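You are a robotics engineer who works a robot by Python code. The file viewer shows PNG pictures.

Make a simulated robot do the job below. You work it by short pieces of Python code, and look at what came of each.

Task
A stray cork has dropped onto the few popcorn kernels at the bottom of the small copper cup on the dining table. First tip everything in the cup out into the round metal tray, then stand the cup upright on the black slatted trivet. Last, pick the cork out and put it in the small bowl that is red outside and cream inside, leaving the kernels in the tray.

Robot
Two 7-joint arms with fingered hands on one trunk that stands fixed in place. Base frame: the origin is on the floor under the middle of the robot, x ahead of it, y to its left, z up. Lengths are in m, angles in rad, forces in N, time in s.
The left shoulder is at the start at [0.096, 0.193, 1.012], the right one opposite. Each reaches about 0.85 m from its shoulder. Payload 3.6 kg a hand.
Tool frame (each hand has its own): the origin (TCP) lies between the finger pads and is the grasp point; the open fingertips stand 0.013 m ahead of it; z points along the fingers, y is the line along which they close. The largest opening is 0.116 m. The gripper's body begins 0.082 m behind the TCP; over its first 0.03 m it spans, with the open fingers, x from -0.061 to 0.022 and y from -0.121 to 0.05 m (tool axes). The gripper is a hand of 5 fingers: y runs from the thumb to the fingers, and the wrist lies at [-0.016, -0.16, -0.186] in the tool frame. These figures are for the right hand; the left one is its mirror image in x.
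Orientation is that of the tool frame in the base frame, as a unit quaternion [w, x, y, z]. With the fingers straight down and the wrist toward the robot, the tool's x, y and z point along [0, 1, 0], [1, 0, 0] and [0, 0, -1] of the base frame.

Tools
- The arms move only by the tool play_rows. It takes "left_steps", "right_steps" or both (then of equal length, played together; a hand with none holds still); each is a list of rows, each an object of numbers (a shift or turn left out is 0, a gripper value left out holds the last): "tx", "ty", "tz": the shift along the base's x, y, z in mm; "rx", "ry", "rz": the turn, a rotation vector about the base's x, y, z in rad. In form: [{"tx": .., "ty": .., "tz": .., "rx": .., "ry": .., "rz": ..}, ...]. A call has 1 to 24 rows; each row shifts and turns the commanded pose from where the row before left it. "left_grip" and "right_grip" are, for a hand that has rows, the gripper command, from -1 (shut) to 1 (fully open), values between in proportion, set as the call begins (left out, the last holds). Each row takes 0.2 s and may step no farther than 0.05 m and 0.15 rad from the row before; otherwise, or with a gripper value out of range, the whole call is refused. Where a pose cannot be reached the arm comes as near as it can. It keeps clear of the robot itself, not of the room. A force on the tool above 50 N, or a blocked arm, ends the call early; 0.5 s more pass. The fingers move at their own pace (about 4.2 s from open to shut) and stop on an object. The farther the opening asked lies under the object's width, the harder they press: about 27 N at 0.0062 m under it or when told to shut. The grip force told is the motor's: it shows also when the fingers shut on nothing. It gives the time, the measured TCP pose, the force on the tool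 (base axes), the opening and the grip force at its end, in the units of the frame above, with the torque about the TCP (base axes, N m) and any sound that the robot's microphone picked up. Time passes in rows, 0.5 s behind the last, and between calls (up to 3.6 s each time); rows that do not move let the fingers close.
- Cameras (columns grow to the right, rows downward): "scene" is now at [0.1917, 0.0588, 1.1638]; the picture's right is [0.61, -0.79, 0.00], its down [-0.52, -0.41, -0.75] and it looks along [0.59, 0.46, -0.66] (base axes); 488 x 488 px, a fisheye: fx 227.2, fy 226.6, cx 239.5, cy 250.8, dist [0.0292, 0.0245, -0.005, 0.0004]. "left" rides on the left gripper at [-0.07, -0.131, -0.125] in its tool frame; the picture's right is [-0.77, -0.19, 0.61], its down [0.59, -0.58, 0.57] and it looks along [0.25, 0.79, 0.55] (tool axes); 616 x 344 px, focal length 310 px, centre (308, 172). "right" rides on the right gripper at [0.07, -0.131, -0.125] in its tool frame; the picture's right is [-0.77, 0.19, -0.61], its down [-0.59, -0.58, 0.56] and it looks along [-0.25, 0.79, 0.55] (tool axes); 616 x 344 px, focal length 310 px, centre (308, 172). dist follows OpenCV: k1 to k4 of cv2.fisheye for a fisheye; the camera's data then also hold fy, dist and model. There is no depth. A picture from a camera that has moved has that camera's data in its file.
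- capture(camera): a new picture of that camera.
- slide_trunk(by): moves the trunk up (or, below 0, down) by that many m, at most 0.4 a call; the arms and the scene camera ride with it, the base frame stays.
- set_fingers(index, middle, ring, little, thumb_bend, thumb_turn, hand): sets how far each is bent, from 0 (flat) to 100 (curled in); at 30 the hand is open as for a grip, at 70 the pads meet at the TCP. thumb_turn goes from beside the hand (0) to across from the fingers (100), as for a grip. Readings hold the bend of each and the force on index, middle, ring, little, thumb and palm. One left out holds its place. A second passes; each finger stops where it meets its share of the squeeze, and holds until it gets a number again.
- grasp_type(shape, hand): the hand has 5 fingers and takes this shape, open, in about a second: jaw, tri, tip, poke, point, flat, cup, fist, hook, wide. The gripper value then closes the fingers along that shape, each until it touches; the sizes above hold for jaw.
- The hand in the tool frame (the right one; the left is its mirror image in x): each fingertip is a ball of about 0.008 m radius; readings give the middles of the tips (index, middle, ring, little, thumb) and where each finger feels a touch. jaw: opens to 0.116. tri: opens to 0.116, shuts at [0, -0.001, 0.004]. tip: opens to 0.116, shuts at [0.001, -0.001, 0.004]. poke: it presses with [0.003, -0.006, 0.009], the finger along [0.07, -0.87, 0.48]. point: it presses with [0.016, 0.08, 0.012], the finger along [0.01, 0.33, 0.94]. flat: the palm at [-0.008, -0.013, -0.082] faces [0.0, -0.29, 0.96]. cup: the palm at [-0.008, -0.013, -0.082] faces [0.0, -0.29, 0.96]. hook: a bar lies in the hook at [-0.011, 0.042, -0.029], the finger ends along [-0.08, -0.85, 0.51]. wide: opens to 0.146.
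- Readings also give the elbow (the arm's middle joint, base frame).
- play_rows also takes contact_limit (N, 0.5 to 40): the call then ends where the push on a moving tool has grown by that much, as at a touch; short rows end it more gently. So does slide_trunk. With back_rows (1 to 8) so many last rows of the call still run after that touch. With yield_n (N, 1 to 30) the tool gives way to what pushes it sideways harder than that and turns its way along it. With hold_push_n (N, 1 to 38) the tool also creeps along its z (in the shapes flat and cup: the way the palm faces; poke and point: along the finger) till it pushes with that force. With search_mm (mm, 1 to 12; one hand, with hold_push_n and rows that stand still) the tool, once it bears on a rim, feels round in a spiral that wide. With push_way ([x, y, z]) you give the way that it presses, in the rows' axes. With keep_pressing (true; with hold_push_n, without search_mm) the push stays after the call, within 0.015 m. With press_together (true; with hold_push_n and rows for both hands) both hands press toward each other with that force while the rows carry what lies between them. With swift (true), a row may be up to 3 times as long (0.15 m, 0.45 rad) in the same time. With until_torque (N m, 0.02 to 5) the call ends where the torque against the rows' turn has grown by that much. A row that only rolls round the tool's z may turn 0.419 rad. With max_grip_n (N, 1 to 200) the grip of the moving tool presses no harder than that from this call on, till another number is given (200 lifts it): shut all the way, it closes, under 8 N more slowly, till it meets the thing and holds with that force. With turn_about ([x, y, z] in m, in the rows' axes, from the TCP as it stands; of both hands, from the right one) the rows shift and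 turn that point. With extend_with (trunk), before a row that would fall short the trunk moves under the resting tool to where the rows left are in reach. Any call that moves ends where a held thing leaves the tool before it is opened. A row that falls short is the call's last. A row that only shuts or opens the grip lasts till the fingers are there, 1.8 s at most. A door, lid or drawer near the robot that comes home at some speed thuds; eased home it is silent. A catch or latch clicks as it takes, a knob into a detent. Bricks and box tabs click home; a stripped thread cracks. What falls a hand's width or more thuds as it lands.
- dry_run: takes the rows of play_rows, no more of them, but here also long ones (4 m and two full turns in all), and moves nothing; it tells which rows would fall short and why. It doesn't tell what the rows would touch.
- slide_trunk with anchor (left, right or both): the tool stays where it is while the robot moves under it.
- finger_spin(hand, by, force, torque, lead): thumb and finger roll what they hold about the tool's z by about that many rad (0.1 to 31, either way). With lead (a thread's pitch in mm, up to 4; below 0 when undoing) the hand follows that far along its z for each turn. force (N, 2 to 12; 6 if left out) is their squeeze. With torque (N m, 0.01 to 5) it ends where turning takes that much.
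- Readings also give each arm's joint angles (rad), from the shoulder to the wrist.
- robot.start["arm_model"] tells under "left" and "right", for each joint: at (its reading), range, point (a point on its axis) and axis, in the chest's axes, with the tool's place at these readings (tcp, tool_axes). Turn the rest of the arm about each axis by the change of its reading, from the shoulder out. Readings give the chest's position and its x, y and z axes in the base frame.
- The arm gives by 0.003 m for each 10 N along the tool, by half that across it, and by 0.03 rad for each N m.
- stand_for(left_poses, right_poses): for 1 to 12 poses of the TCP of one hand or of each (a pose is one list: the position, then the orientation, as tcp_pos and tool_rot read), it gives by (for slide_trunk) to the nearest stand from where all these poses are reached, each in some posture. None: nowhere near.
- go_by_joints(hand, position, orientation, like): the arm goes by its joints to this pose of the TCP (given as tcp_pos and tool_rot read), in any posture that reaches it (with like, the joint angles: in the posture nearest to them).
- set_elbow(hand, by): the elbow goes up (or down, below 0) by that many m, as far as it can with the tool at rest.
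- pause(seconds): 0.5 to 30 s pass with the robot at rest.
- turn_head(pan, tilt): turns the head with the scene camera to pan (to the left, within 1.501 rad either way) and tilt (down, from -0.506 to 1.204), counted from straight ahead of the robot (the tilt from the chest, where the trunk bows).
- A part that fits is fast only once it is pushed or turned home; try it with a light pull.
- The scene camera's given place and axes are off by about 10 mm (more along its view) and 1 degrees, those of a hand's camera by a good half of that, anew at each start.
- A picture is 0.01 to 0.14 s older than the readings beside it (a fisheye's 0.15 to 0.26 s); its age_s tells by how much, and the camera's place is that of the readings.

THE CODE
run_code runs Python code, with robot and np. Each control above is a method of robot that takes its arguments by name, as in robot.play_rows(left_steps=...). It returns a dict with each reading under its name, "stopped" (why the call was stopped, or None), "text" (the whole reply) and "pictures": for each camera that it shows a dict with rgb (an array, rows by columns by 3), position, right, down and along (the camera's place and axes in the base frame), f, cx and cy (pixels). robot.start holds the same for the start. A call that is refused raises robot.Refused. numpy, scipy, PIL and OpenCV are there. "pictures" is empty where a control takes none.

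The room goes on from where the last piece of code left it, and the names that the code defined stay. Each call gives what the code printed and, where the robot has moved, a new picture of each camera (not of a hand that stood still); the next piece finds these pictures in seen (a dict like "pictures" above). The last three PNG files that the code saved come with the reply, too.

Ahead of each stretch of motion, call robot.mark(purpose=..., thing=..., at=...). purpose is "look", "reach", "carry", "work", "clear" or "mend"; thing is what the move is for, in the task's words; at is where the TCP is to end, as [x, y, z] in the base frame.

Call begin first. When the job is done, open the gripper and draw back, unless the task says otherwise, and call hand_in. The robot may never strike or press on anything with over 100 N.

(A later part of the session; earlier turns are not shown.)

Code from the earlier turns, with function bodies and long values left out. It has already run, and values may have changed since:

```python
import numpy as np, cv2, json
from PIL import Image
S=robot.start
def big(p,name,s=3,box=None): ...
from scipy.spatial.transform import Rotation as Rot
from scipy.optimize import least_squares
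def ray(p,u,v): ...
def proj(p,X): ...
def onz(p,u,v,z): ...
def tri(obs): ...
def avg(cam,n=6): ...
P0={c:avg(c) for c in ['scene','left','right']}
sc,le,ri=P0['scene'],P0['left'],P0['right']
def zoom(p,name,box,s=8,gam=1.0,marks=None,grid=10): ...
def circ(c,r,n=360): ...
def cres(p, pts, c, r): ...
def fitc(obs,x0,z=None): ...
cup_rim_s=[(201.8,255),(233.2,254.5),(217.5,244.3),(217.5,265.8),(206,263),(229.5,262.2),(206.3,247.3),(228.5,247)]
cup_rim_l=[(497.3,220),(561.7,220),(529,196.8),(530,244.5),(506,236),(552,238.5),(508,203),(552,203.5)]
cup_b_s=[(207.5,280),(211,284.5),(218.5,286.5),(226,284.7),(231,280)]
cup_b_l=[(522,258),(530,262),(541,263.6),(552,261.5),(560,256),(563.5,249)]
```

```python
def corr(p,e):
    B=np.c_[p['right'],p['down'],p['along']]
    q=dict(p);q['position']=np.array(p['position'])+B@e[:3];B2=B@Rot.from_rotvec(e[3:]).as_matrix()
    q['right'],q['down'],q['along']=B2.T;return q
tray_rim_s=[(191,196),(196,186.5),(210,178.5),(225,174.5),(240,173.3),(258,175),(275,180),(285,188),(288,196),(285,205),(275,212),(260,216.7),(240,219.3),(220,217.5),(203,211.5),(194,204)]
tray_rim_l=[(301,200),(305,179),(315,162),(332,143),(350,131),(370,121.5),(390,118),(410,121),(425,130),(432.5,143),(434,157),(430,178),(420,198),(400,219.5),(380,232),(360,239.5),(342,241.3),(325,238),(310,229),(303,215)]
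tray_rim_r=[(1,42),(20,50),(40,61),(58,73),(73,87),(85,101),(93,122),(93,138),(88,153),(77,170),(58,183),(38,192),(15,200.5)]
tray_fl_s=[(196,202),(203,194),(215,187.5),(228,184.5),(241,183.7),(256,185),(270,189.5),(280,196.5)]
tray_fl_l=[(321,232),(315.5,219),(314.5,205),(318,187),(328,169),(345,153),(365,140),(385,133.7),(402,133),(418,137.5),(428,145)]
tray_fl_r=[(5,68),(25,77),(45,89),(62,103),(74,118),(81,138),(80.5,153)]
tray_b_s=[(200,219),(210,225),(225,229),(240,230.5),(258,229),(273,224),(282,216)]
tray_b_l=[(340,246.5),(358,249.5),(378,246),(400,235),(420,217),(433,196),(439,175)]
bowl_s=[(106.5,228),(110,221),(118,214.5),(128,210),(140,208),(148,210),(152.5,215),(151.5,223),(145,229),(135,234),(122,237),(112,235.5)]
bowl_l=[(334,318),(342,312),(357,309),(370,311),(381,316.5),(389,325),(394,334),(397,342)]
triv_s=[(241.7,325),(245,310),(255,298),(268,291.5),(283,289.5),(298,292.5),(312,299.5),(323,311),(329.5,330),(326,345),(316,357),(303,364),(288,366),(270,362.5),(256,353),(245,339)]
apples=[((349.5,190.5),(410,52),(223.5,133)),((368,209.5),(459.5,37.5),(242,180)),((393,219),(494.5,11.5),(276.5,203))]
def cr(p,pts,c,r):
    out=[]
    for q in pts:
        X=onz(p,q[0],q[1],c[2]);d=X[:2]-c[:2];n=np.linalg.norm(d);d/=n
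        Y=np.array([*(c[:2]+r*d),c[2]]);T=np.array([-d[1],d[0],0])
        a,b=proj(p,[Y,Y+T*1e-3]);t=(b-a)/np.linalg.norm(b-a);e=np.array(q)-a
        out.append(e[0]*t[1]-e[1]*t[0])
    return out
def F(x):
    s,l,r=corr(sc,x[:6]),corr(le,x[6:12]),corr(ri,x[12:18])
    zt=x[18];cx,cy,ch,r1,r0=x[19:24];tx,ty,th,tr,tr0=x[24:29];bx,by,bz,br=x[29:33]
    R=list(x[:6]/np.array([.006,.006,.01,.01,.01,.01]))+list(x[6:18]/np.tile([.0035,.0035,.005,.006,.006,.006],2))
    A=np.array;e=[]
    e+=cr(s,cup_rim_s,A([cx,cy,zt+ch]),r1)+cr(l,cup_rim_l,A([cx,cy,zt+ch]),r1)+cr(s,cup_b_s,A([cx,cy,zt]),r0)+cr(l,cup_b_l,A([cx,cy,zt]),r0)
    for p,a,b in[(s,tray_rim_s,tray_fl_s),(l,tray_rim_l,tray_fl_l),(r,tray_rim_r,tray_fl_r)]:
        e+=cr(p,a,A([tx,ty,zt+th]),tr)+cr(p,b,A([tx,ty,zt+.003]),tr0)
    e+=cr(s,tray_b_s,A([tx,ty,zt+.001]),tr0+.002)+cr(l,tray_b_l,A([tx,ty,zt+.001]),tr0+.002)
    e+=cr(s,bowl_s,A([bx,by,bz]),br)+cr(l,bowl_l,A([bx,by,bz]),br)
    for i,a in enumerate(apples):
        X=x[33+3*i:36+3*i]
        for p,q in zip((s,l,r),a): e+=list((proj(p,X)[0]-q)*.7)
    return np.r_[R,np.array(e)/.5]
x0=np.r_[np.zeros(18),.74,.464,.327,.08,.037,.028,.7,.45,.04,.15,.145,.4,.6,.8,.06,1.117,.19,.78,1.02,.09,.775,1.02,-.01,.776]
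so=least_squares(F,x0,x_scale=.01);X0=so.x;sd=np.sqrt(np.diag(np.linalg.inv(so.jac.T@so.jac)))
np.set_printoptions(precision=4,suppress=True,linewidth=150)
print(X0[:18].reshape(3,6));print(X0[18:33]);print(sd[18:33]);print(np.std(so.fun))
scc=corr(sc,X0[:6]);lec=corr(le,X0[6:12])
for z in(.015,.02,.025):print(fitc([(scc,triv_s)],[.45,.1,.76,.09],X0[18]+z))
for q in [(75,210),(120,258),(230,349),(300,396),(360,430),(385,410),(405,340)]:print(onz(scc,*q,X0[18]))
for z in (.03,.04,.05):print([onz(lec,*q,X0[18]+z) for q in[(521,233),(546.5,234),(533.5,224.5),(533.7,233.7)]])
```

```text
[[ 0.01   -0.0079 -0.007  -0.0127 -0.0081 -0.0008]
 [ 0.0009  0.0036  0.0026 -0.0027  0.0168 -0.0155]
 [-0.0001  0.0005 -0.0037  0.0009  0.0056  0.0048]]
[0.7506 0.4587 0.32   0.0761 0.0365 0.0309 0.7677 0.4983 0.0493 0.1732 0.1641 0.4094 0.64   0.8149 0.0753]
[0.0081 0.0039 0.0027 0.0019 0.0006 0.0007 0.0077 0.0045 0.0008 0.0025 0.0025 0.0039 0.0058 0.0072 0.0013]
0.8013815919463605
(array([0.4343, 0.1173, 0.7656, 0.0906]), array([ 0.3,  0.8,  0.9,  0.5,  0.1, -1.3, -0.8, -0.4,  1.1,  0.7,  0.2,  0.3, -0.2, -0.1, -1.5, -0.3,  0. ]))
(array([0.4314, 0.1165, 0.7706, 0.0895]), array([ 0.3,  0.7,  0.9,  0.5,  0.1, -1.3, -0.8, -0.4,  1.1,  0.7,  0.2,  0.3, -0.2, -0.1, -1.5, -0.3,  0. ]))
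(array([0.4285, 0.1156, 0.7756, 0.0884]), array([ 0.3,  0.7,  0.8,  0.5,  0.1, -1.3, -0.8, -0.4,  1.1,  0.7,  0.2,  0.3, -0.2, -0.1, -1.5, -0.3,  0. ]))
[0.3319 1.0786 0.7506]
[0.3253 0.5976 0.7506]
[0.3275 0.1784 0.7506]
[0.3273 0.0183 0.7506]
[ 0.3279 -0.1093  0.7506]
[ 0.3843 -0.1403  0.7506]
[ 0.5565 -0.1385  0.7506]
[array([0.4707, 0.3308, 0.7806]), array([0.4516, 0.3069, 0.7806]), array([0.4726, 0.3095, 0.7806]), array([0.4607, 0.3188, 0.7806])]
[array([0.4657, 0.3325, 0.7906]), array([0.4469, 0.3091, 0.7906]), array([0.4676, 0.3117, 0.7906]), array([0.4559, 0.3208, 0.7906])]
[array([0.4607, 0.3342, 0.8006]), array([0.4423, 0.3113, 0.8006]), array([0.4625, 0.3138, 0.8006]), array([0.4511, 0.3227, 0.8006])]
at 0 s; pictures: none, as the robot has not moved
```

```python
AM=S['arm_model']['left']
CH=np.array(S['chest position']);CA=np.array(S['chest axes']).T
lo,hi=np.array(AM['range']).T
def fk(q,ch=None,ca=None):
    ch=CH if ch is None else ch;ca=CA if ca is None else ca
    R=np.eye(3);t=np.zeros(3);pts=[]
    for i in range(7):
        p=np.array(AM['point'][i]);a=np.array(AM['axis'][i]);a=a/np.linalg.norm(a)
        pts.append(R@p+t)
        Ri=Rot.from_rotvec(a*(q[i]-AM['at'][i])).as_matrix()
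        t=t+R@(p-Ri@p);R=R@Ri
    return ch+ca@(R@np.array(AM['tcp'])+t),ca@R@np.array(AM['tool_axes']).T,np.array([ch+ca@p for p in pts])
q0=np.array(S['left_joint angles']);print(fk(q0))
def ik(P,R,qi,w=.003):
    def f(q):
        p,r,_=fk(q)
        m=np.maximum(0,.3-np.minimum(q-lo,hi-q))
        return np.r_[p-P,.3*Rot.from_matrix(r@R.T).as_rotvec(),w*(q-qi),.01*m]
    s=least_squares(f,np.clip(qi,lo+1e-3,hi-1e-3),bounds=(lo,hi));return s.x,np.linalg.norm(s.fun[:6])
D=np.radians
def Rz(a):return Rot.from_rotvec([0,0,a]).as_matrix()
def side(head,a):
    z=np.array([np.cos(a),0,-np.sin(a)]);y=np.array([0,1.,0]);return Rz(head)@np.c_[np.cross(y,z),y,z]
def quat(R):
    x,y,z,w=Rot.from_matrix(R).as_quat();return [w,x,y,z]
def q2R(q):return Rot.from_quat([q[1],q[2],q[3],q[0]]).as_matrix()
def slerp(R0,R1,s):return Rot.from_rotvec(s*Rot.from_matrix(R1@R0.T).as_rotvec()).as_matrix()@R0
A_=D(25);ZT=.7506
Pg=np.array([.459,.32,ZT+.055])
Pst=np.array(S['left_tcp_pos']);Rst=q2R(S['left_tool_rot'])
def follow(q,P0_,R0,P1,R1,n=8):
    for s in np.linspace(0,1,n+1)[1:]:
        q,e=ik(P0_+(P1-P0_)*s,slerp(R0,R1,s),q)
    return q,e
def pourR(th,phi,dd):
    # pour direction heading dd; lip at phi (toward thumb +) from tool forward
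    R=side(dd+phi,A_);ax=np.array([-np.sin(dd),np.cos(dd),0]);T=Rot.from_rotvec(ax*th).as_matrix()
    lip=T@np.array([.0365*np.cos(dd),.0365*np.sin(dd),.021]);return T@R,lip
for h in(-50,-65,-80):
    Rg=side(D(h),A_);q,e=follow(q0,Pst,Rst,Pg,Rg);print(h,q,e,fk(q)[2][[3,5]].ravel())
Rg=side(D(-70),A_);qg,e=follow(q0,Pst,Rst,Pg,Rg)
for phi in(0,-15):
  for dd in(-100,-125,-150):
    q=qg;P,R=Pg,Rg;print('phi',phi,'dd',dd)
    for th,d,z in[(10,-60,.93),(50,(dd-60)/2,.88),(90,dd,.80),(115,dd,.78),(140,dd,.79)]:
        R1,lip=pourR(D(th),D(phi),D(d));P1=np.array([.77,.52,z])-lip
        if th==10:P1=np.array([.55,.4,.9])
        q,e=follow(q,P,R,P1,R1,4);P,R=P1,R1
        print(th,q.round(2),round(e,4),'elb',fk(q)[2][3].round(2),'wr',fk(q)[2][5].round(2),'cam',(P+R@[-.07,-.131,-.125]).round(3))
```

```text
(array([0.3491, 0.4852, 1.1645]), array([[-0.0002,  1.    , -0.0012],
       [ 1.    ,  0.0002,  0.0009],
       [ 0.001 , -0.0012, -1.    ]]), array([[0.0982, 0.1241, 1.0113],
       [0.0961, 0.1921, 1.0121],
       [0.0968, 0.2852, 1.0221],
       [0.1065, 0.4993, 1.0735],
       [0.133 , 0.5196, 1.1643],
       [0.1892, 0.5012, 1.351 ],
       [0.23  , 0.5013, 1.3142]]))
-50 [-0.3008  0.394   0.512   2.477   0.721  -0.737   1.2037] 0.0001279825749580093 [-0.0448  0.323   0.7645  0.2234  0.3518  0.8695]
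-65 [-0.2158  0.4386  0.6615  2.2973  1.2996 -0.8643  0.7047] 4.378466728166107e-05 [-0.019   0.3401  0.7609  0.2396  0.4116  0.8696]
-80 [-0.1465  0.5868  0.6815  2.0805  1.6735 -1.0042  0.3979] 1.0187931443187622e-05 [0.0101 0.3802 0.7766 0.2707 0.4652 0.8696]
phi 0 dd -100
10 [ 0.1   0.87  0.72  2.08  1.14 -1.09  1.02] 0.0 elb [0.1  0.44 0.82] wr [0.33 0.46 0.99] cam [0.405 0.388 1.029]
50 [ 1.52  1.08 -0.01  0.2   1.04 -1.06 -0.47] 0.0178 elb [0.36 0.39 1.05] wr [0.58 0.58 1.07] cam [0.64  0.501 1.033]
90 [ 1.18  1.02 -0.13  0.75  0.92 -0.92 -0.69] 0.0 elb [0.34 0.4  0.96] wr [0.6  0.51 1.01] cam [0.624 0.449 0.92 ]
115 [ 0.93  0.99 -0.21  1.18  0.39 -0.83 -0.36] 0.0 elb [0.31 0.41 0.9 ] wr [0.59 0.42 0.95] cam [0.617 0.408 0.849]
140 [ 0.83  0.9  -0.28  1.32 -0.21 -0.83 -0.2 ] 0.0 elb [0.29 0.4  0.86] wr [0.58 0.36 0.89] cam [0.614 0.392 0.794]
phi 0 dd -125
10 [ 0.1   0.87  0.72  2.08  1.14 -1.09  1.02] 0.0 elb [0.1  0.44 0.82] wr [0.33 0.46 0.99] cam [0.405 0.388 1.029]
50 [ 1.51  1.09  0.05  0.19  1.11 -1.13 -0.69] 0.0483 elb [0.36 0.39 1.04] wr [0.57 0.59 1.06] cam [0.639 0.53  1.033]
90 [ 1.44  1.    0.08  0.19  1.16 -1.05 -1.61] 0.0202 elb [0.37 0.38 1.02] wr [0.6  0.56 1.01] cam [0.608 0.517 0.92 ]
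115 [ 0.89  0.93  0.15  1.01  1.05 -0.81 -1.41] 0.0 elb [0.3  0.41 0.89] wr [0.56 0.51 0.95] cam [0.584 0.483 0.849]
140 [ 0.65  0.82  0.18  1.32  0.75 -0.48 -1.42] 0.0 elb [0.25 0.4  0.83] wr [0.53 0.46 0.89] cam [0.575 0.47  0.794]
phi 0 dd -150
10 [ 0.1   0.87  0.72  2.08  1.14 -1.09  1.02] 0.0 elb [0.1  0.44 0.82] wr [0.33 0.46 0.99] cam [0.405 0.388 1.029]
50 [ 1.51  1.07  0.28  0.19  0.96 -1.24 -0.87] 0.0798 elb [0.35 0.4  1.04] wr [0.57 0.59 1.06] cam [0.645 0.558 1.033]
90 [ 1.51  0.94  1.25  0.19  0.1  -1.36 -2.05] 0.0727 elb [0.36 0.39 1.02] wr [0.59 0.57 1.01] cam [0.622 0.586 0.92 ]
115 [ 1.41  0.92  1.5   0.2   0.13 -1.25 -2.5 ] 0.0103 elb [0.36 0.39 0.99] wr [0.57 0.58 0.95] cam [0.586 0.565 0.849]
140 [ 1.18  0.56  1.37  0.89  0.66 -1.41 -2.78] 0.0 elb [0.37 0.32 0.88] wr [0.53 0.56 0.89] cam [0.572 0.557 0.794]
phi -15 dd -100
10 [ 0.15  0.99  0.7   1.83  1.54 -1.13  0.67] 0.0 elb [0.11 0.46 0.85] wr [0.36 0.52 1.  ] cam [0.413 0.428 1.034]
50 [ 1.58  1.11 -0.34  0.19  1.27 -1.2  -0.5 ] 0.0622 elb [0.36 0.39 1.06] wr [0.58 0.57 1.08] cam [0.663 0.526 1.057]
90 [ 1.64  0.98 -1.11  0.2   1.57 -0.92 -0.87] 0.0111 elb [0.39 0.34 1.04] wr [0.64 0.49 1.04] cam [0.65  0.444 0.951]
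115 [ 1.53  1.19 -1.36  0.97  0.87 -0.82 -0.04] 0.0 elb [0.35 0.4  1.03] wr [0.64 0.4  0.99] cam [0.641 0.39  0.877]
140 [ 1.49  1.13 -1.47  1.17  0.28 -1.06  0.3 ] 0.0 elb [0.36 0.39 1.01] wr [0.62 0.32 0.92] cam [0.636 0.364 0.814]
phi -15 dd -125
10 [ 0.15  0.99  0.7   1.83  1.54 -1.13  0.67] 0.0 elb [0.11 0.46 0.85] wr [0.36 0.52 1.  ] cam [0.413 0.428 1.034]
50 [ 1.58  1.13 -0.52  0.19  1.51 -1.24 -0.69] 0.0899 elb [0.36 0.39 1.06] wr [0.58 0.57 1.08] cam [0.666 0.549 1.057]
90 [ 1.62  1.04 -1.32  0.2   2.13 -0.99 -1.47] 0.0331 elb [0.38 0.36 1.03] wr [0.62 0.52 1.04] cam [0.629 0.502 0.951]
115 [ 1.61  1.34 -1.63  1.02  1.55 -0.38 -0.76] 0.0001 elb [0.32 0.43 1.05] wr [0.6  0.47 0.99] cam [0.598 0.457 0.877]
140 [ 1.2   1.38 -1.19  1.4   0.09 -0.59  0.2 ] 0.0 elb [0.28 0.45 1.  ] wr [0.56 0.4  0.92] cam [0.583 0.435 0.814]
phi -15 dd -150
10 [ 0.15  0.99  0.7   1.83  1.54 -1.13  0.67] 0.0 elb [0.11 0.46 0.85] wr [0.36 0.52 1.  ] cam [0.413 0.428 1.034]
50 [ 1.59  1.13 -0.64  0.19  1.67 -1.3  -0.87] 0.1174 elb [0.36 0.39 1.06] wr [0.58 0.57 1.08] cam [0.675 0.571 1.057]
90 [ 1.61  1.07 -1.4   0.2   2.39 -1.15 -1.92] 0.0673 elb [0.38 0.37 1.03] wr [0.61 0.54 1.04] cam [0.635 0.563 0.951]
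115 [ 1.45  1.26 -1.36  0.61  2.55 -0.72 -2.16] 0.0001 elb [0.33 0.42 1.02] wr [0.59 0.54 0.99] cam [0.587 0.536 0.877]
140 [ 0.89  1.41 -0.79  1.2   2.56 -0.13 -2.53] 0.0001 elb [0.25 0.47 0.98] wr [0.53 0.51 0.92] cam [0.564 0.522 0.814]
at 0 s; pictures: none, as the robot has not moved
```

```python
from scipy.interpolate import PchipInterpolator, CubicSpline
CMD={'P':Pst.copy(),'R':Rst.copy()}
def sample(path,vmax=.04,wmax=.13,ramp=2.5,nmin=3):
    ss=np.linspace(0,1,401);ps=[path(s) for s in ss]
    c=np.r_[0,np.cumsum([max(np.linalg.norm(b[0]-a[0])/vmax,Rot.from_matrix(b[1]@a[1].T).magnitude()/wmax,1e-9) for a,b in zip(ps,ps[1:])])]
    n=nmin
    while True:
        i=np.arange(n)+.5;v=np.minimum(1,np.minimum(i,n-i)/ramp)
        if v.sum()>=c[-1]:break
        n+=1
    return [path(s) for s in np.interp(np.cumsum(v)/v.sum()*c[-1],c,ss)]
def torows(poses,P=None,R=None):
    P=CMD['P'] if P is None else P;R=CMD['R'] if R is None else R;rows=[]
    for p,r in poses:
        d=(p-P)*1000;w=Rot.from_matrix(r@R.T).as_rotvec();rows.append(dict(zip(['tx','ty','tz','rx','ry','rz'],map(float,[*d,*w]))));P,R=p,r
    return rows
def bez(pts,s):
    pts=[np.array(p,float) for p in pts]
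    while len(pts)>1:pts=[a+(b-a)*s for a,b in zip(pts,pts[1:])]
    return pts[0]
def line(P1,R1,via=(),r0=0,r1=1):
    P,R=CMD['P'].copy(),CMD['R'].copy()
    return lambda s:(bez([P,*via,P1],s),slerp(R,R1,np.clip((s-r0)/(r1-r0),0,1)))
LOG=[]
def show(r):
    print('stopped',r['stopped']);print('\n'.join(l for l in r['text'].split('\n') if not l.startswith('right_')))
def play(poses,**k):
    for i in range(0,len(poses),24):
        ch=poses[i:i+24];r=robot.play_rows(left_steps=torows(ch),**k);LOG.append(r)
        if r['stopped']:
            CMD['P'],CMD['R']=np.array(r['left_tcp_pos']),q2R(r['left_tool_rot']);break
        CMD['P'],CMD['R']=ch[-1][0].copy(),ch[-1][1].copy()
    show(r);return r
HG=D(-68);Rg=side(HG,A_);fw=np.array([np.cos(HG),np.sin(HG),0])
Ppre=Pg-.08*fw+[0,0,.055]
ps=sample(line(Ppre,Rg,via=[Ppre-.07*fw+[0,0,.07]],r1=.95));print(len(ps),Ppre)
print(robot.dry_run(left_steps=torows(ps+[(Pg,Rg)]))['text'])
```

```text
13 [0.429  0.3942 0.8606]
every row is in reach
left fingertips at the last pose, as now bent (base frame): [[0.523, 0.336, 0.813], [0.52, 0.343, 0.796], [0.516, 0.355, 0.781], [0.506, 0.378, 0.775], [0.398, 0.291, 0.805]]
at 0 s; pictures: scene
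```

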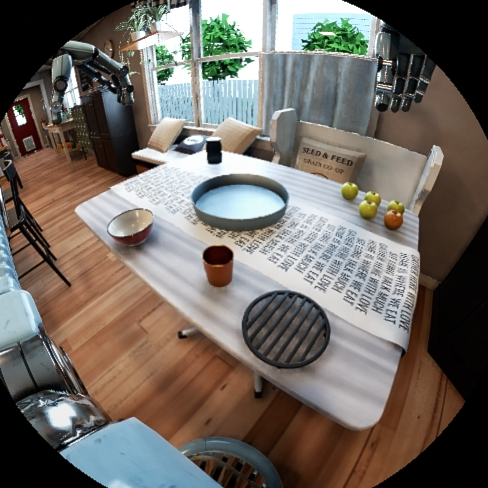

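```python
robot.mark(purpose='reach',thing='small copper cup',at=Pg.tolist())
r=robot.grasp_type(shape='tri',hand='left')
r=play(ps)
```

```text
stopped None
t: 4.0
left_tcp_pos: [0.429, 0.3923, 0.8616]
left_tool_rot: [0.447, 0.471, 0.699, -0.299]
left_wrist_force: [0.9, -0.4, 0.3]
left_wrist_torque: [0.0, 0.02, -0.02]
left_gripper_width: 0.1163
left_finger_force: 0.1
left_shape: tri
left_bend: [30.0, 30.0, 95.0, 96.0, 30.0, 98.0]
left_finger forces: [0.0, 0.1, 0.1, 0.0, 0.1, 0.0]
left_fingertips: [[-0.0103, 0.0659, 0.0046], [0.0102, 0.0657, 0.0046], [0.0256, -0.0254, -0.0509], [0.037, -0.0287, -0.0599], [0.0, -0.0673, 0.0038]]
left_joint angles: [-0.127, 0.517, 1.0, 2.152, 1.592, -1.171, 0.592]
left_elbow: [0.0067, 0.3681, 0.7726]
left joints allow a turn about the tool's z of: [1.745, -2.443]
trunk travel left (down, up): [-0.208, 0.554]
chest position: [0.0776, 0.0009, 1.0176]
chest axes: [[0.9655, -0.0002, -0.2604], [0.0001, 1.0, -0.0003], [0.2604, 0.0003, 0.9655]]
head pan, tilt: [0.658, 0.724]
at 4 s; pictures: scene, left
```

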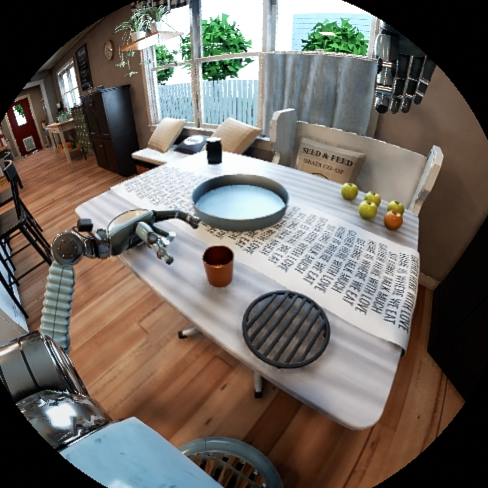

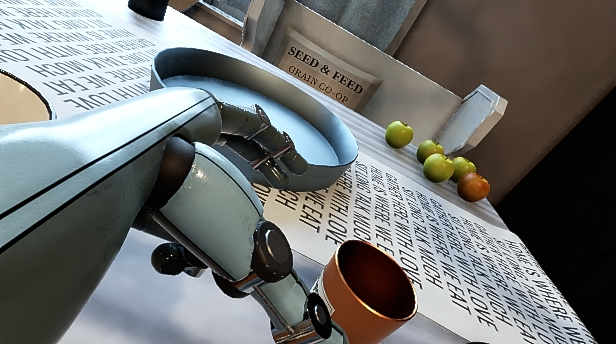

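```python
sc1,le1=avg('scene'),avg('left');r1=r
def T(r):return np.array(r['left_tcp_pos']),q2R(r['left_tool_rot'])
P,R=T(r);tips=P+np.array(r['left_fingertips'])@R.T
l1=corr(le1,X0[6:12]);s1=corr(sc1,X0[:6])
zoom(le1,'a.png',(300,225,430,344),8,.6,marks=proj(l1,circ([X0[19],X0[20],X0[18]+X0[21]],X0[22],60)))
zoom(le1,'b.png',(140,35,370,200),5,.8,marks=np.r_[proj(l1,circ([X0[24],X0[25],X0[18]+X0[26]],X0[27],90)),proj(l1,tips)])
zoom(sc1,'c.png',(95,190,240,295),8,.6,marks=proj(s1,tips))
print(proj(l1,tips),proj(le1,tips),proj(s1,tips),proj(l1,X0[33:].reshape(3,3)))
```

```text
[[300.8184 157.6895]
 [280.8455 173.0189]
 [203.7291 237.4276]
 [170.1779 247.0837]
 [333.2539 333.2063]] [[306.9104 163.2992]
 [287.3897 178.6734]
 [213.9011 245.7636]
 [181.5967 255.784 ]
 [342.3221 339.0187]] [[198.9716 218.9598]
 [196.6516 224.6719]
 [157.8731 240.6401]
 [153.2428 242.7801]
 [171.764  257.9334]] [[395.6774 133.1584]
 [434.2488 166.9187]
 [468.5119 185.6489]]
at 4 s; pictures: a.png, b.png, c.png
```

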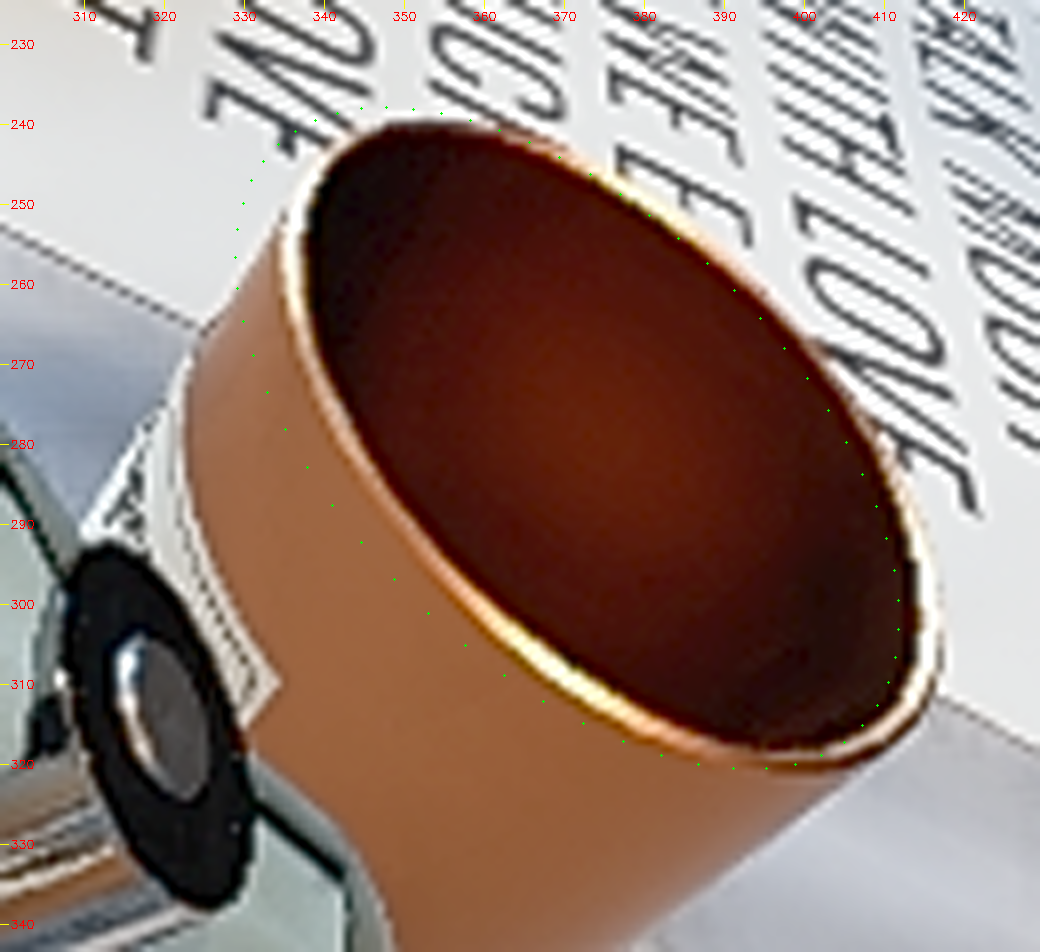

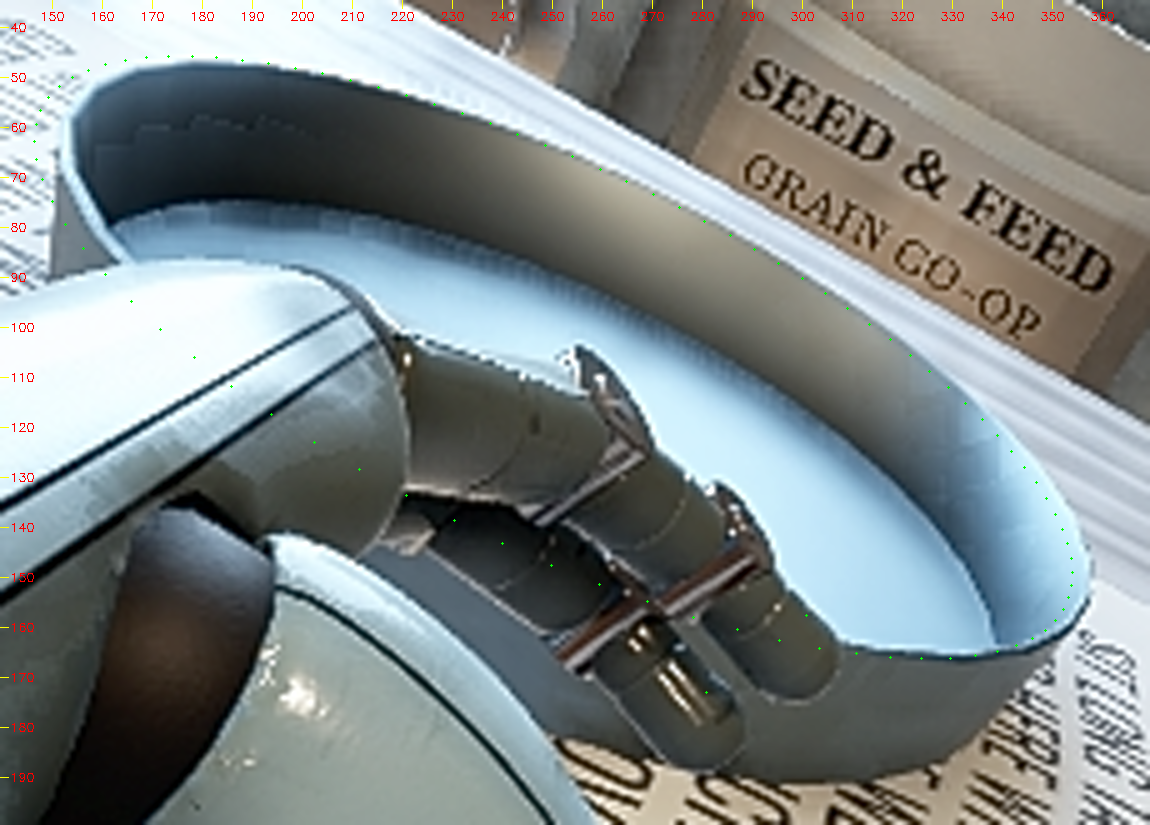

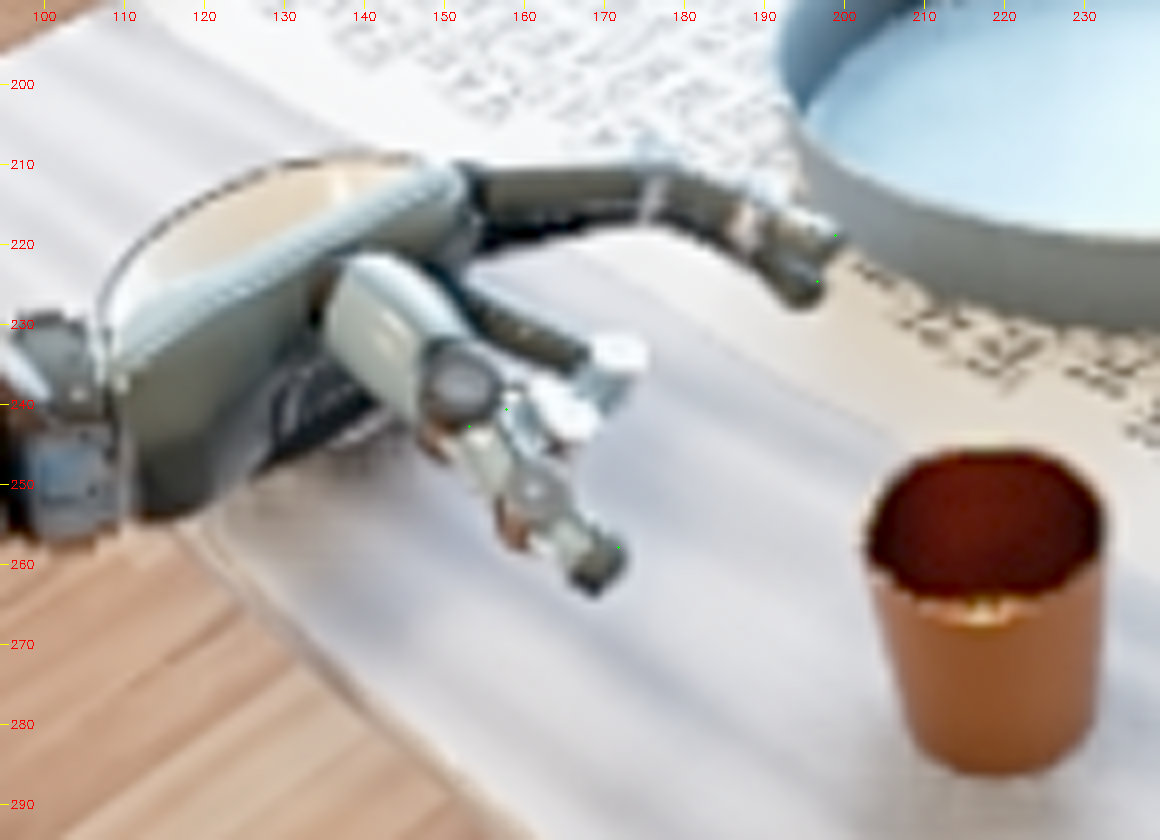

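```python
cup_rim_l1=[(334.3,256),(336.5,247.5),(343,241.3),(353,238.7),(366,240.5),(380,247),(393,257),(404,269),(412.5,283),(417,298),(416.8,309),(411,317.7),(399,321.2),(385,319.3),(370,312.5),(357,301.5),(345,286),(337,270)]
tray_rim_l1=[(151,63),(155,53),(165,47.7),(180,46.3),(200,48),(230,56.5),(260,68),(290,83),(320,103),(342,122),(355,140),(357.3,150),(352,160),(340,165),(325,166),(312,164.5),(158,82)]
tray_fl_l1=[(165,77),(185,74.5),(210,77),(240,85.5),(270,98),(300,116),(322,135),(335,152)]
tray_b_l1=[(290,190.5),(305,191),(322,188.5),(333,182)]
ap_l1=[(399,134.5),(438,168),(473.5,187.5)]
A=np.array
EXTRA=[]
def F2(x):
    s,l=corr(sc1,x[:6]),corr(le1,x[6:12])
    zt=x[18];cx,cy,ch,r1_,r0=x[19:24];tx,ty,th,tr,tr0=x[24:29]
    e=cr(l,cup_rim_l1,A([cx,cy,zt+ch]),r1_)+cr(l,tray_rim_l1,A([tx,ty,zt+th]),tr)+cr(l,tray_fl_l1,A([tx,ty,zt+.003]),tr0)+cr(l,tray_b_l1,A([tx,ty,zt+.001]),tr0+.002)
    e+=list(.7*(proj(l,x[33:42].reshape(3,3))-ap_l1).ravel())
    e+=list(.7*(proj(l,tips1[:2])-[(297.5,165.5),(278.5,178.5)]).ravel())
    e+=list(.8*(proj(s,tips1[[0,1,4]])-[(196.7,219.3),(194.5,225.3),(169.3,260)]).ravel())
    return np.r_[F(x),A(e)/.6]
tips1=tips.copy()
so=least_squares(F2,X0,x_scale=.01);X1=so.x;sd=np.sqrt(np.diag(np.linalg.inv(so.jac.T@so.jac)))
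print(X1[:18].reshape(3,6));print(X1[18:33]);print(sd[18:33]);print(np.std(so.fun),so.fun[-16:])
s1,l1=corr(sc1,X1[:6]),corr(le1,X1[6:12])
# ring finger joints (top caps) in the tool frame
for q in[(171.8,233.5),(165.8,241.3)]:
    o=R.T@(s1['position']-P);d=R.T@ray(s1,*q)
    print([ (o+d*(xx-o[0])/d[0]) for xx in(.017,.02,.027)])
```

```text
[[ 0.0115 -0.0112 -0.0025 -0.009  -0.0055 -0.0016]
 [ 0.0031 -0.0003  0.0058  0.0013  0.0146 -0.0151]
 [ 0.0004 -0.0014 -0.0021 -0.      0.0076  0.0073]]
[0.7583 0.4618 0.3181 0.0749 0.0362 0.0305 0.7674 0.4937 0.0494 0.1711 0.1624 0.4142 0.6343 0.8204 0.0744]
[0.001  0.0012 0.0005 0.0009 0.0002 0.0005 0.0017 0.0007 0.0004 0.0006 0.0006 0.0016 0.0013 0.0018 0.0007]
0.8770998057440512 [-0.4129 -0.6252 -0.4451 -0.4206 -1.1434 -1.2046  1.0573 -1.9744 -0.3153  0.8811  1.0077  2.0996  0.8519  1.7397  0.7167  0.5159]
[array([ 0.017 ,  0.0148, -0.0327]), array([ 0.02  ,  0.0174, -0.0335]), array([ 0.027 ,  0.0236, -0.0354])]
[array([ 0.017 , -0.0146, -0.0324]), array([ 0.02  , -0.0122, -0.0332]), array([ 0.027 , -0.0065, -0.0351])]
at 4 s; pictures: none, as the robot has not moved
```

```python
ZT=X1[18];CUP=X1[19:21].copy();TRAY=X1[24:26].copy()
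CMD['P']=CMD['P']+[0,-.001,.0005]
Pg=A([*CUP,ZT+.051])-.005*fw
robot.mark(purpose='reach',thing='small copper cup',at=Pg.tolist())
r=play(sample(line(Pg,Rg,via=[Pg-.04*fw+[0,0,.005]]),vmax=.022))
```

```text
stopped None
t: 5.7
left_tcp_pos: [0.4594, 0.3243, 0.8107]
left_tool_rot: [0.446, 0.472, 0.699, -0.299]
left_wrist_force: [-0.3, 0.6, 0.6]
left_wrist_torque: [0.0, -0.05, 0.03]
left_gripper_width: 0.1163
left_finger_force: 0.1
left_shape: tri
left_bend: [30.0, 30.0, 95.0, 96.0, 30.0, 98.0]
left_finger forces: [0.0, 0.0, 0.0, 0.1, 0.0, 0.0]
left_fingertips: [[-0.0103, 0.0659, 0.0046], [0.0102, 0.0657, 0.0046], [0.0256, -0.0254, -0.0509], [0.037, -0.0287, -0.0599], [0.0, -0.0673, 0.0038]]
left_joint angles: [-0.096, 0.353, 0.764, 2.257, 1.347, -1.063, 0.6]
left_elbow: [0.011, 0.3192, 0.7387]
left joints allow a turn about the tool's z of: [1.92, -2.793]
trunk travel left (down, up): [-0.208, 0.554]
chest position: [0.0775, 0.0009, 1.0176]
chest axes: [[0.9655, -0.0001, -0.2603], [0.0, 1.0, -0.0003], [0.2603, 0.0003, 0.9655]]
head pan, tilt: [0.658, 0.724]
at 6 s; pictures: scene, left
```

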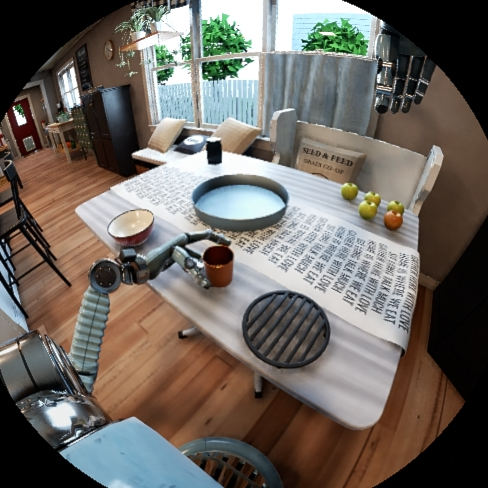

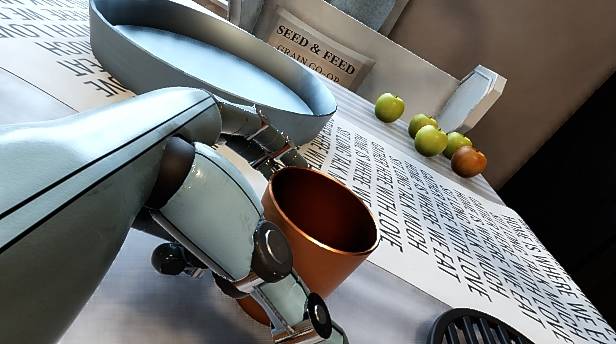

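```python
sc2,le2=avg('scene'),avg('left');r2=r
l2=corr(le2,X1[6:12])
zoom(le2,'a.png',(255,155,390,270),8,.6,marks=proj(l2,circ([*CUP,ZT+X1[21]],X1[22],60)))
zoom(le2,'b.png',(415,295,545,344),8,.5)
print(Pg)
```

```text
[0.4599 0.3228 0.8093]
at 6 s; pictures: a.png, b.png
```

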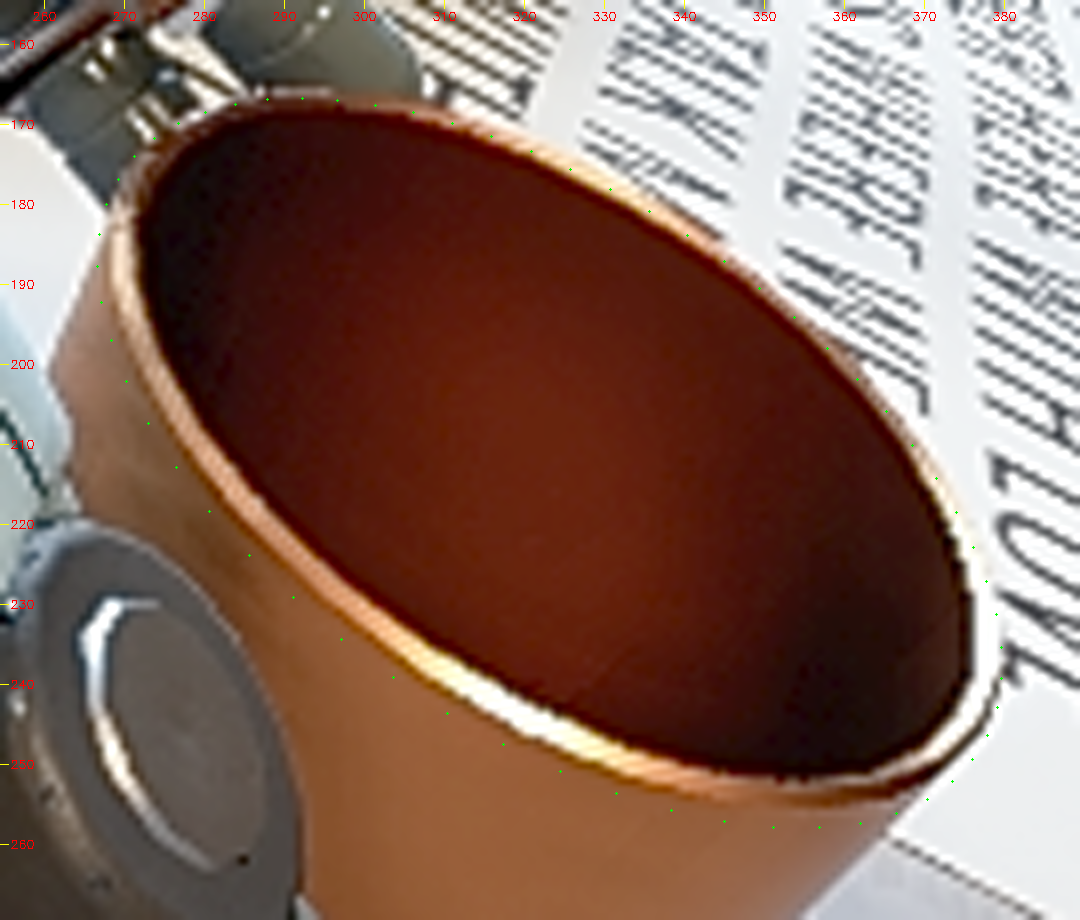

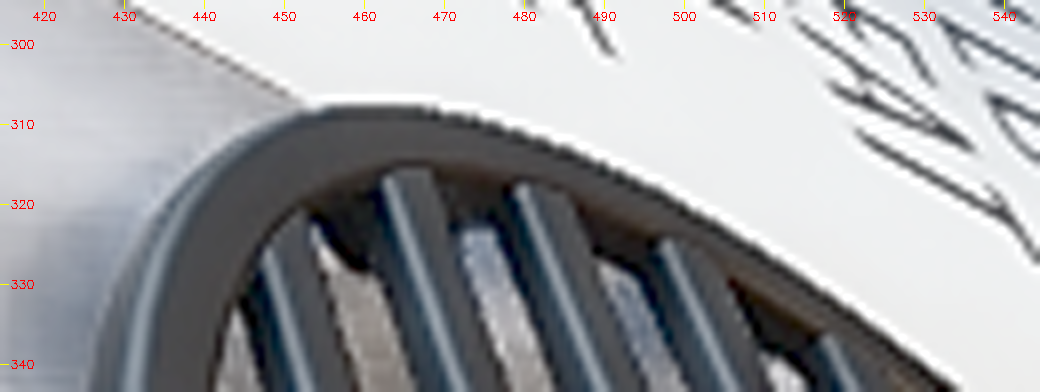

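```python
cup_rim_l2=[(268,186),(271,175.5),(279,168.5),(293,165.3),(310,168),(328,174.5),(345,185),(361,199),(373,215),(379.5,231),(378.5,244),(370,252.5),(355,255.3),(338,253.5),(320,247.5),(302,236),(286,221.5),(274,204)]
print(fitc([(l2,cup_rim_l2),(l1,cup_rim_l1),(corr(sc,X1[:6]),cup_rim_s)],[*CUP,.833,.036]))
triv_l2=[(428,331),(435,320),(444,312),(460,307.3),(476,309.5),(492,315.5),(510,326),(530,340)]
print(fitc([(l2,triv_l2),(corr(sc,X1[:6]),triv_s)],[.43,.117,.78,.09]))
r=robot.play_rows(left_steps=[{}],left_grip=-1,max_grip_n=18);show(r)
```

```text
(array([0.4617, 0.318 , 0.834 , 0.0361]), array([-0.3, -0.3,  0. ,  0.9,  1. ,  1.8,  1.4,  0.8,  0. , -0.2, -0.4, -0.8, -1.1, -0.6,  0.1, -0.3, -0.4, -0.9,  0.6,  0.1, -0.5, -0.5,  0.2,
        0.7,  0.6,  0.3, -0.3, -0.9, -0.6, -0.4, -0.1,  1. ,  2.1,  1.9,  1. ,  0.7, -1.6, -0.9, -2.9,  0.4, -0.2,  1.8, -0.8, -2.5]))
(array([0.4372, 0.1182, 0.7746, 0.0894]), array([ 2.3,  0.6,  0. ,  0.3,  0.7,  1.2,  0.8,  1.2, -0.1,  0. , -0.1, -0.6, -1. , -2.4, -1.8, -1.3,  0.5,  0.4,  0.1,  0.4,  0.1,  0.3, -1.3,
       -0.3]))
stopped None
t: 8.2
left_tcp_pos: [0.4592, 0.3248, 0.8109]
left_tool_rot: [0.446, 0.472, 0.699, -0.299]
left_wrist_force: [-0.7, 0.5, -0.6]
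left_mean force: [0.26, 0.23, -0.06]
left_wrist_torque: [0.02, -0.04, 0.04]
left_gripper_width: 0.067
left_finger_force: 17.8
left_shape: tri
left_bend: [47.0, 48.0, 98.0, 99.0, 47.0, 100.0]
left_finger forces: [9.7, 8.3, 0.0, 0.1, 17.5, 0.1]
left_fingertips: [[-0.0093, 0.042, 0.0054], [0.0095, 0.0401, 0.0056], [0.025, -0.0268, -0.0583], [0.0369, -0.0281, -0.066], [0.0001, -0.0419, 0.0048]]
left_touch: [[-0.0105, 0.0375, 0.0045], [0.0086, 0.0343, 0.0053], -, -, [-0.0038, -0.0269, -0.0114]]
left_joint angles: [-0.096, 0.354, 0.766, 2.255, 1.349, -1.063, 0.599]
left_elbow: [0.011, 0.3192, 0.7387]
left joints allow a turn about the tool's z of: [1.92, -2.793]
trunk travel left (down, up): [-0.208, 0.554]
chest position: [0.0775, 0.0009, 1.0176]
chest axes: [[0.9655, 0.0, -0.2603], [-0.0001, 1.0, -0.0003], [0.2603, 0.0003, 0.9655]]
head pan, tilt: [0.658, 0.724]
at 8 s; pictures: scene, left
```

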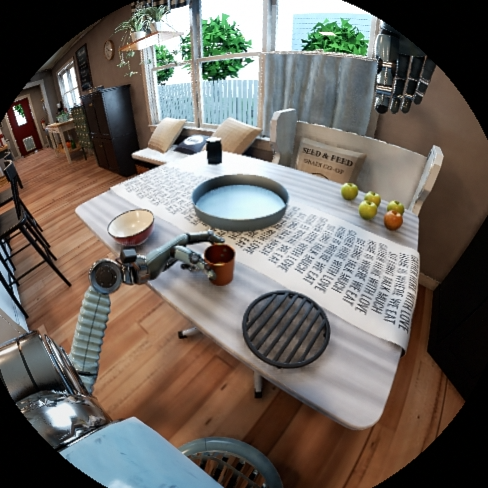

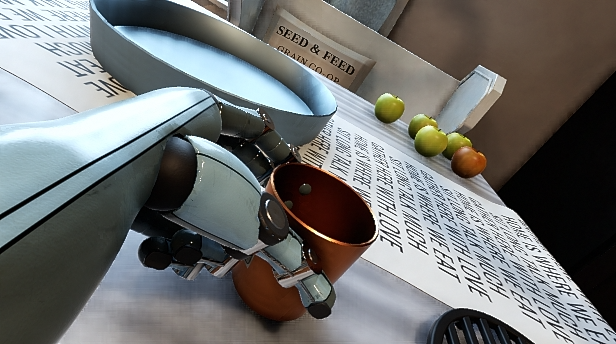

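```python
sc3,le3=avg('scene'),avg('left');r3=r
l3=corr(le3,X1[6:12]);s3=corr(sc3,X1[:6])
mk=np.r_[circ([*CUP,.834],.0361,60),circ([*CUP,ZT],.0305,60)]
zoom(le3,'a.png',(220,150,390,335),6,.6,marks=proj(l3,mk))
zoom(sc3,'b.png',(170,220,250,300),12,.7,marks=proj(s3,mk))
zoom(sc2,'c.png',(170,220,250,300),12,.7,marks=proj(s3,mk))
```

```text
at 13 s; pictures: a.png, b.png, c.png
```

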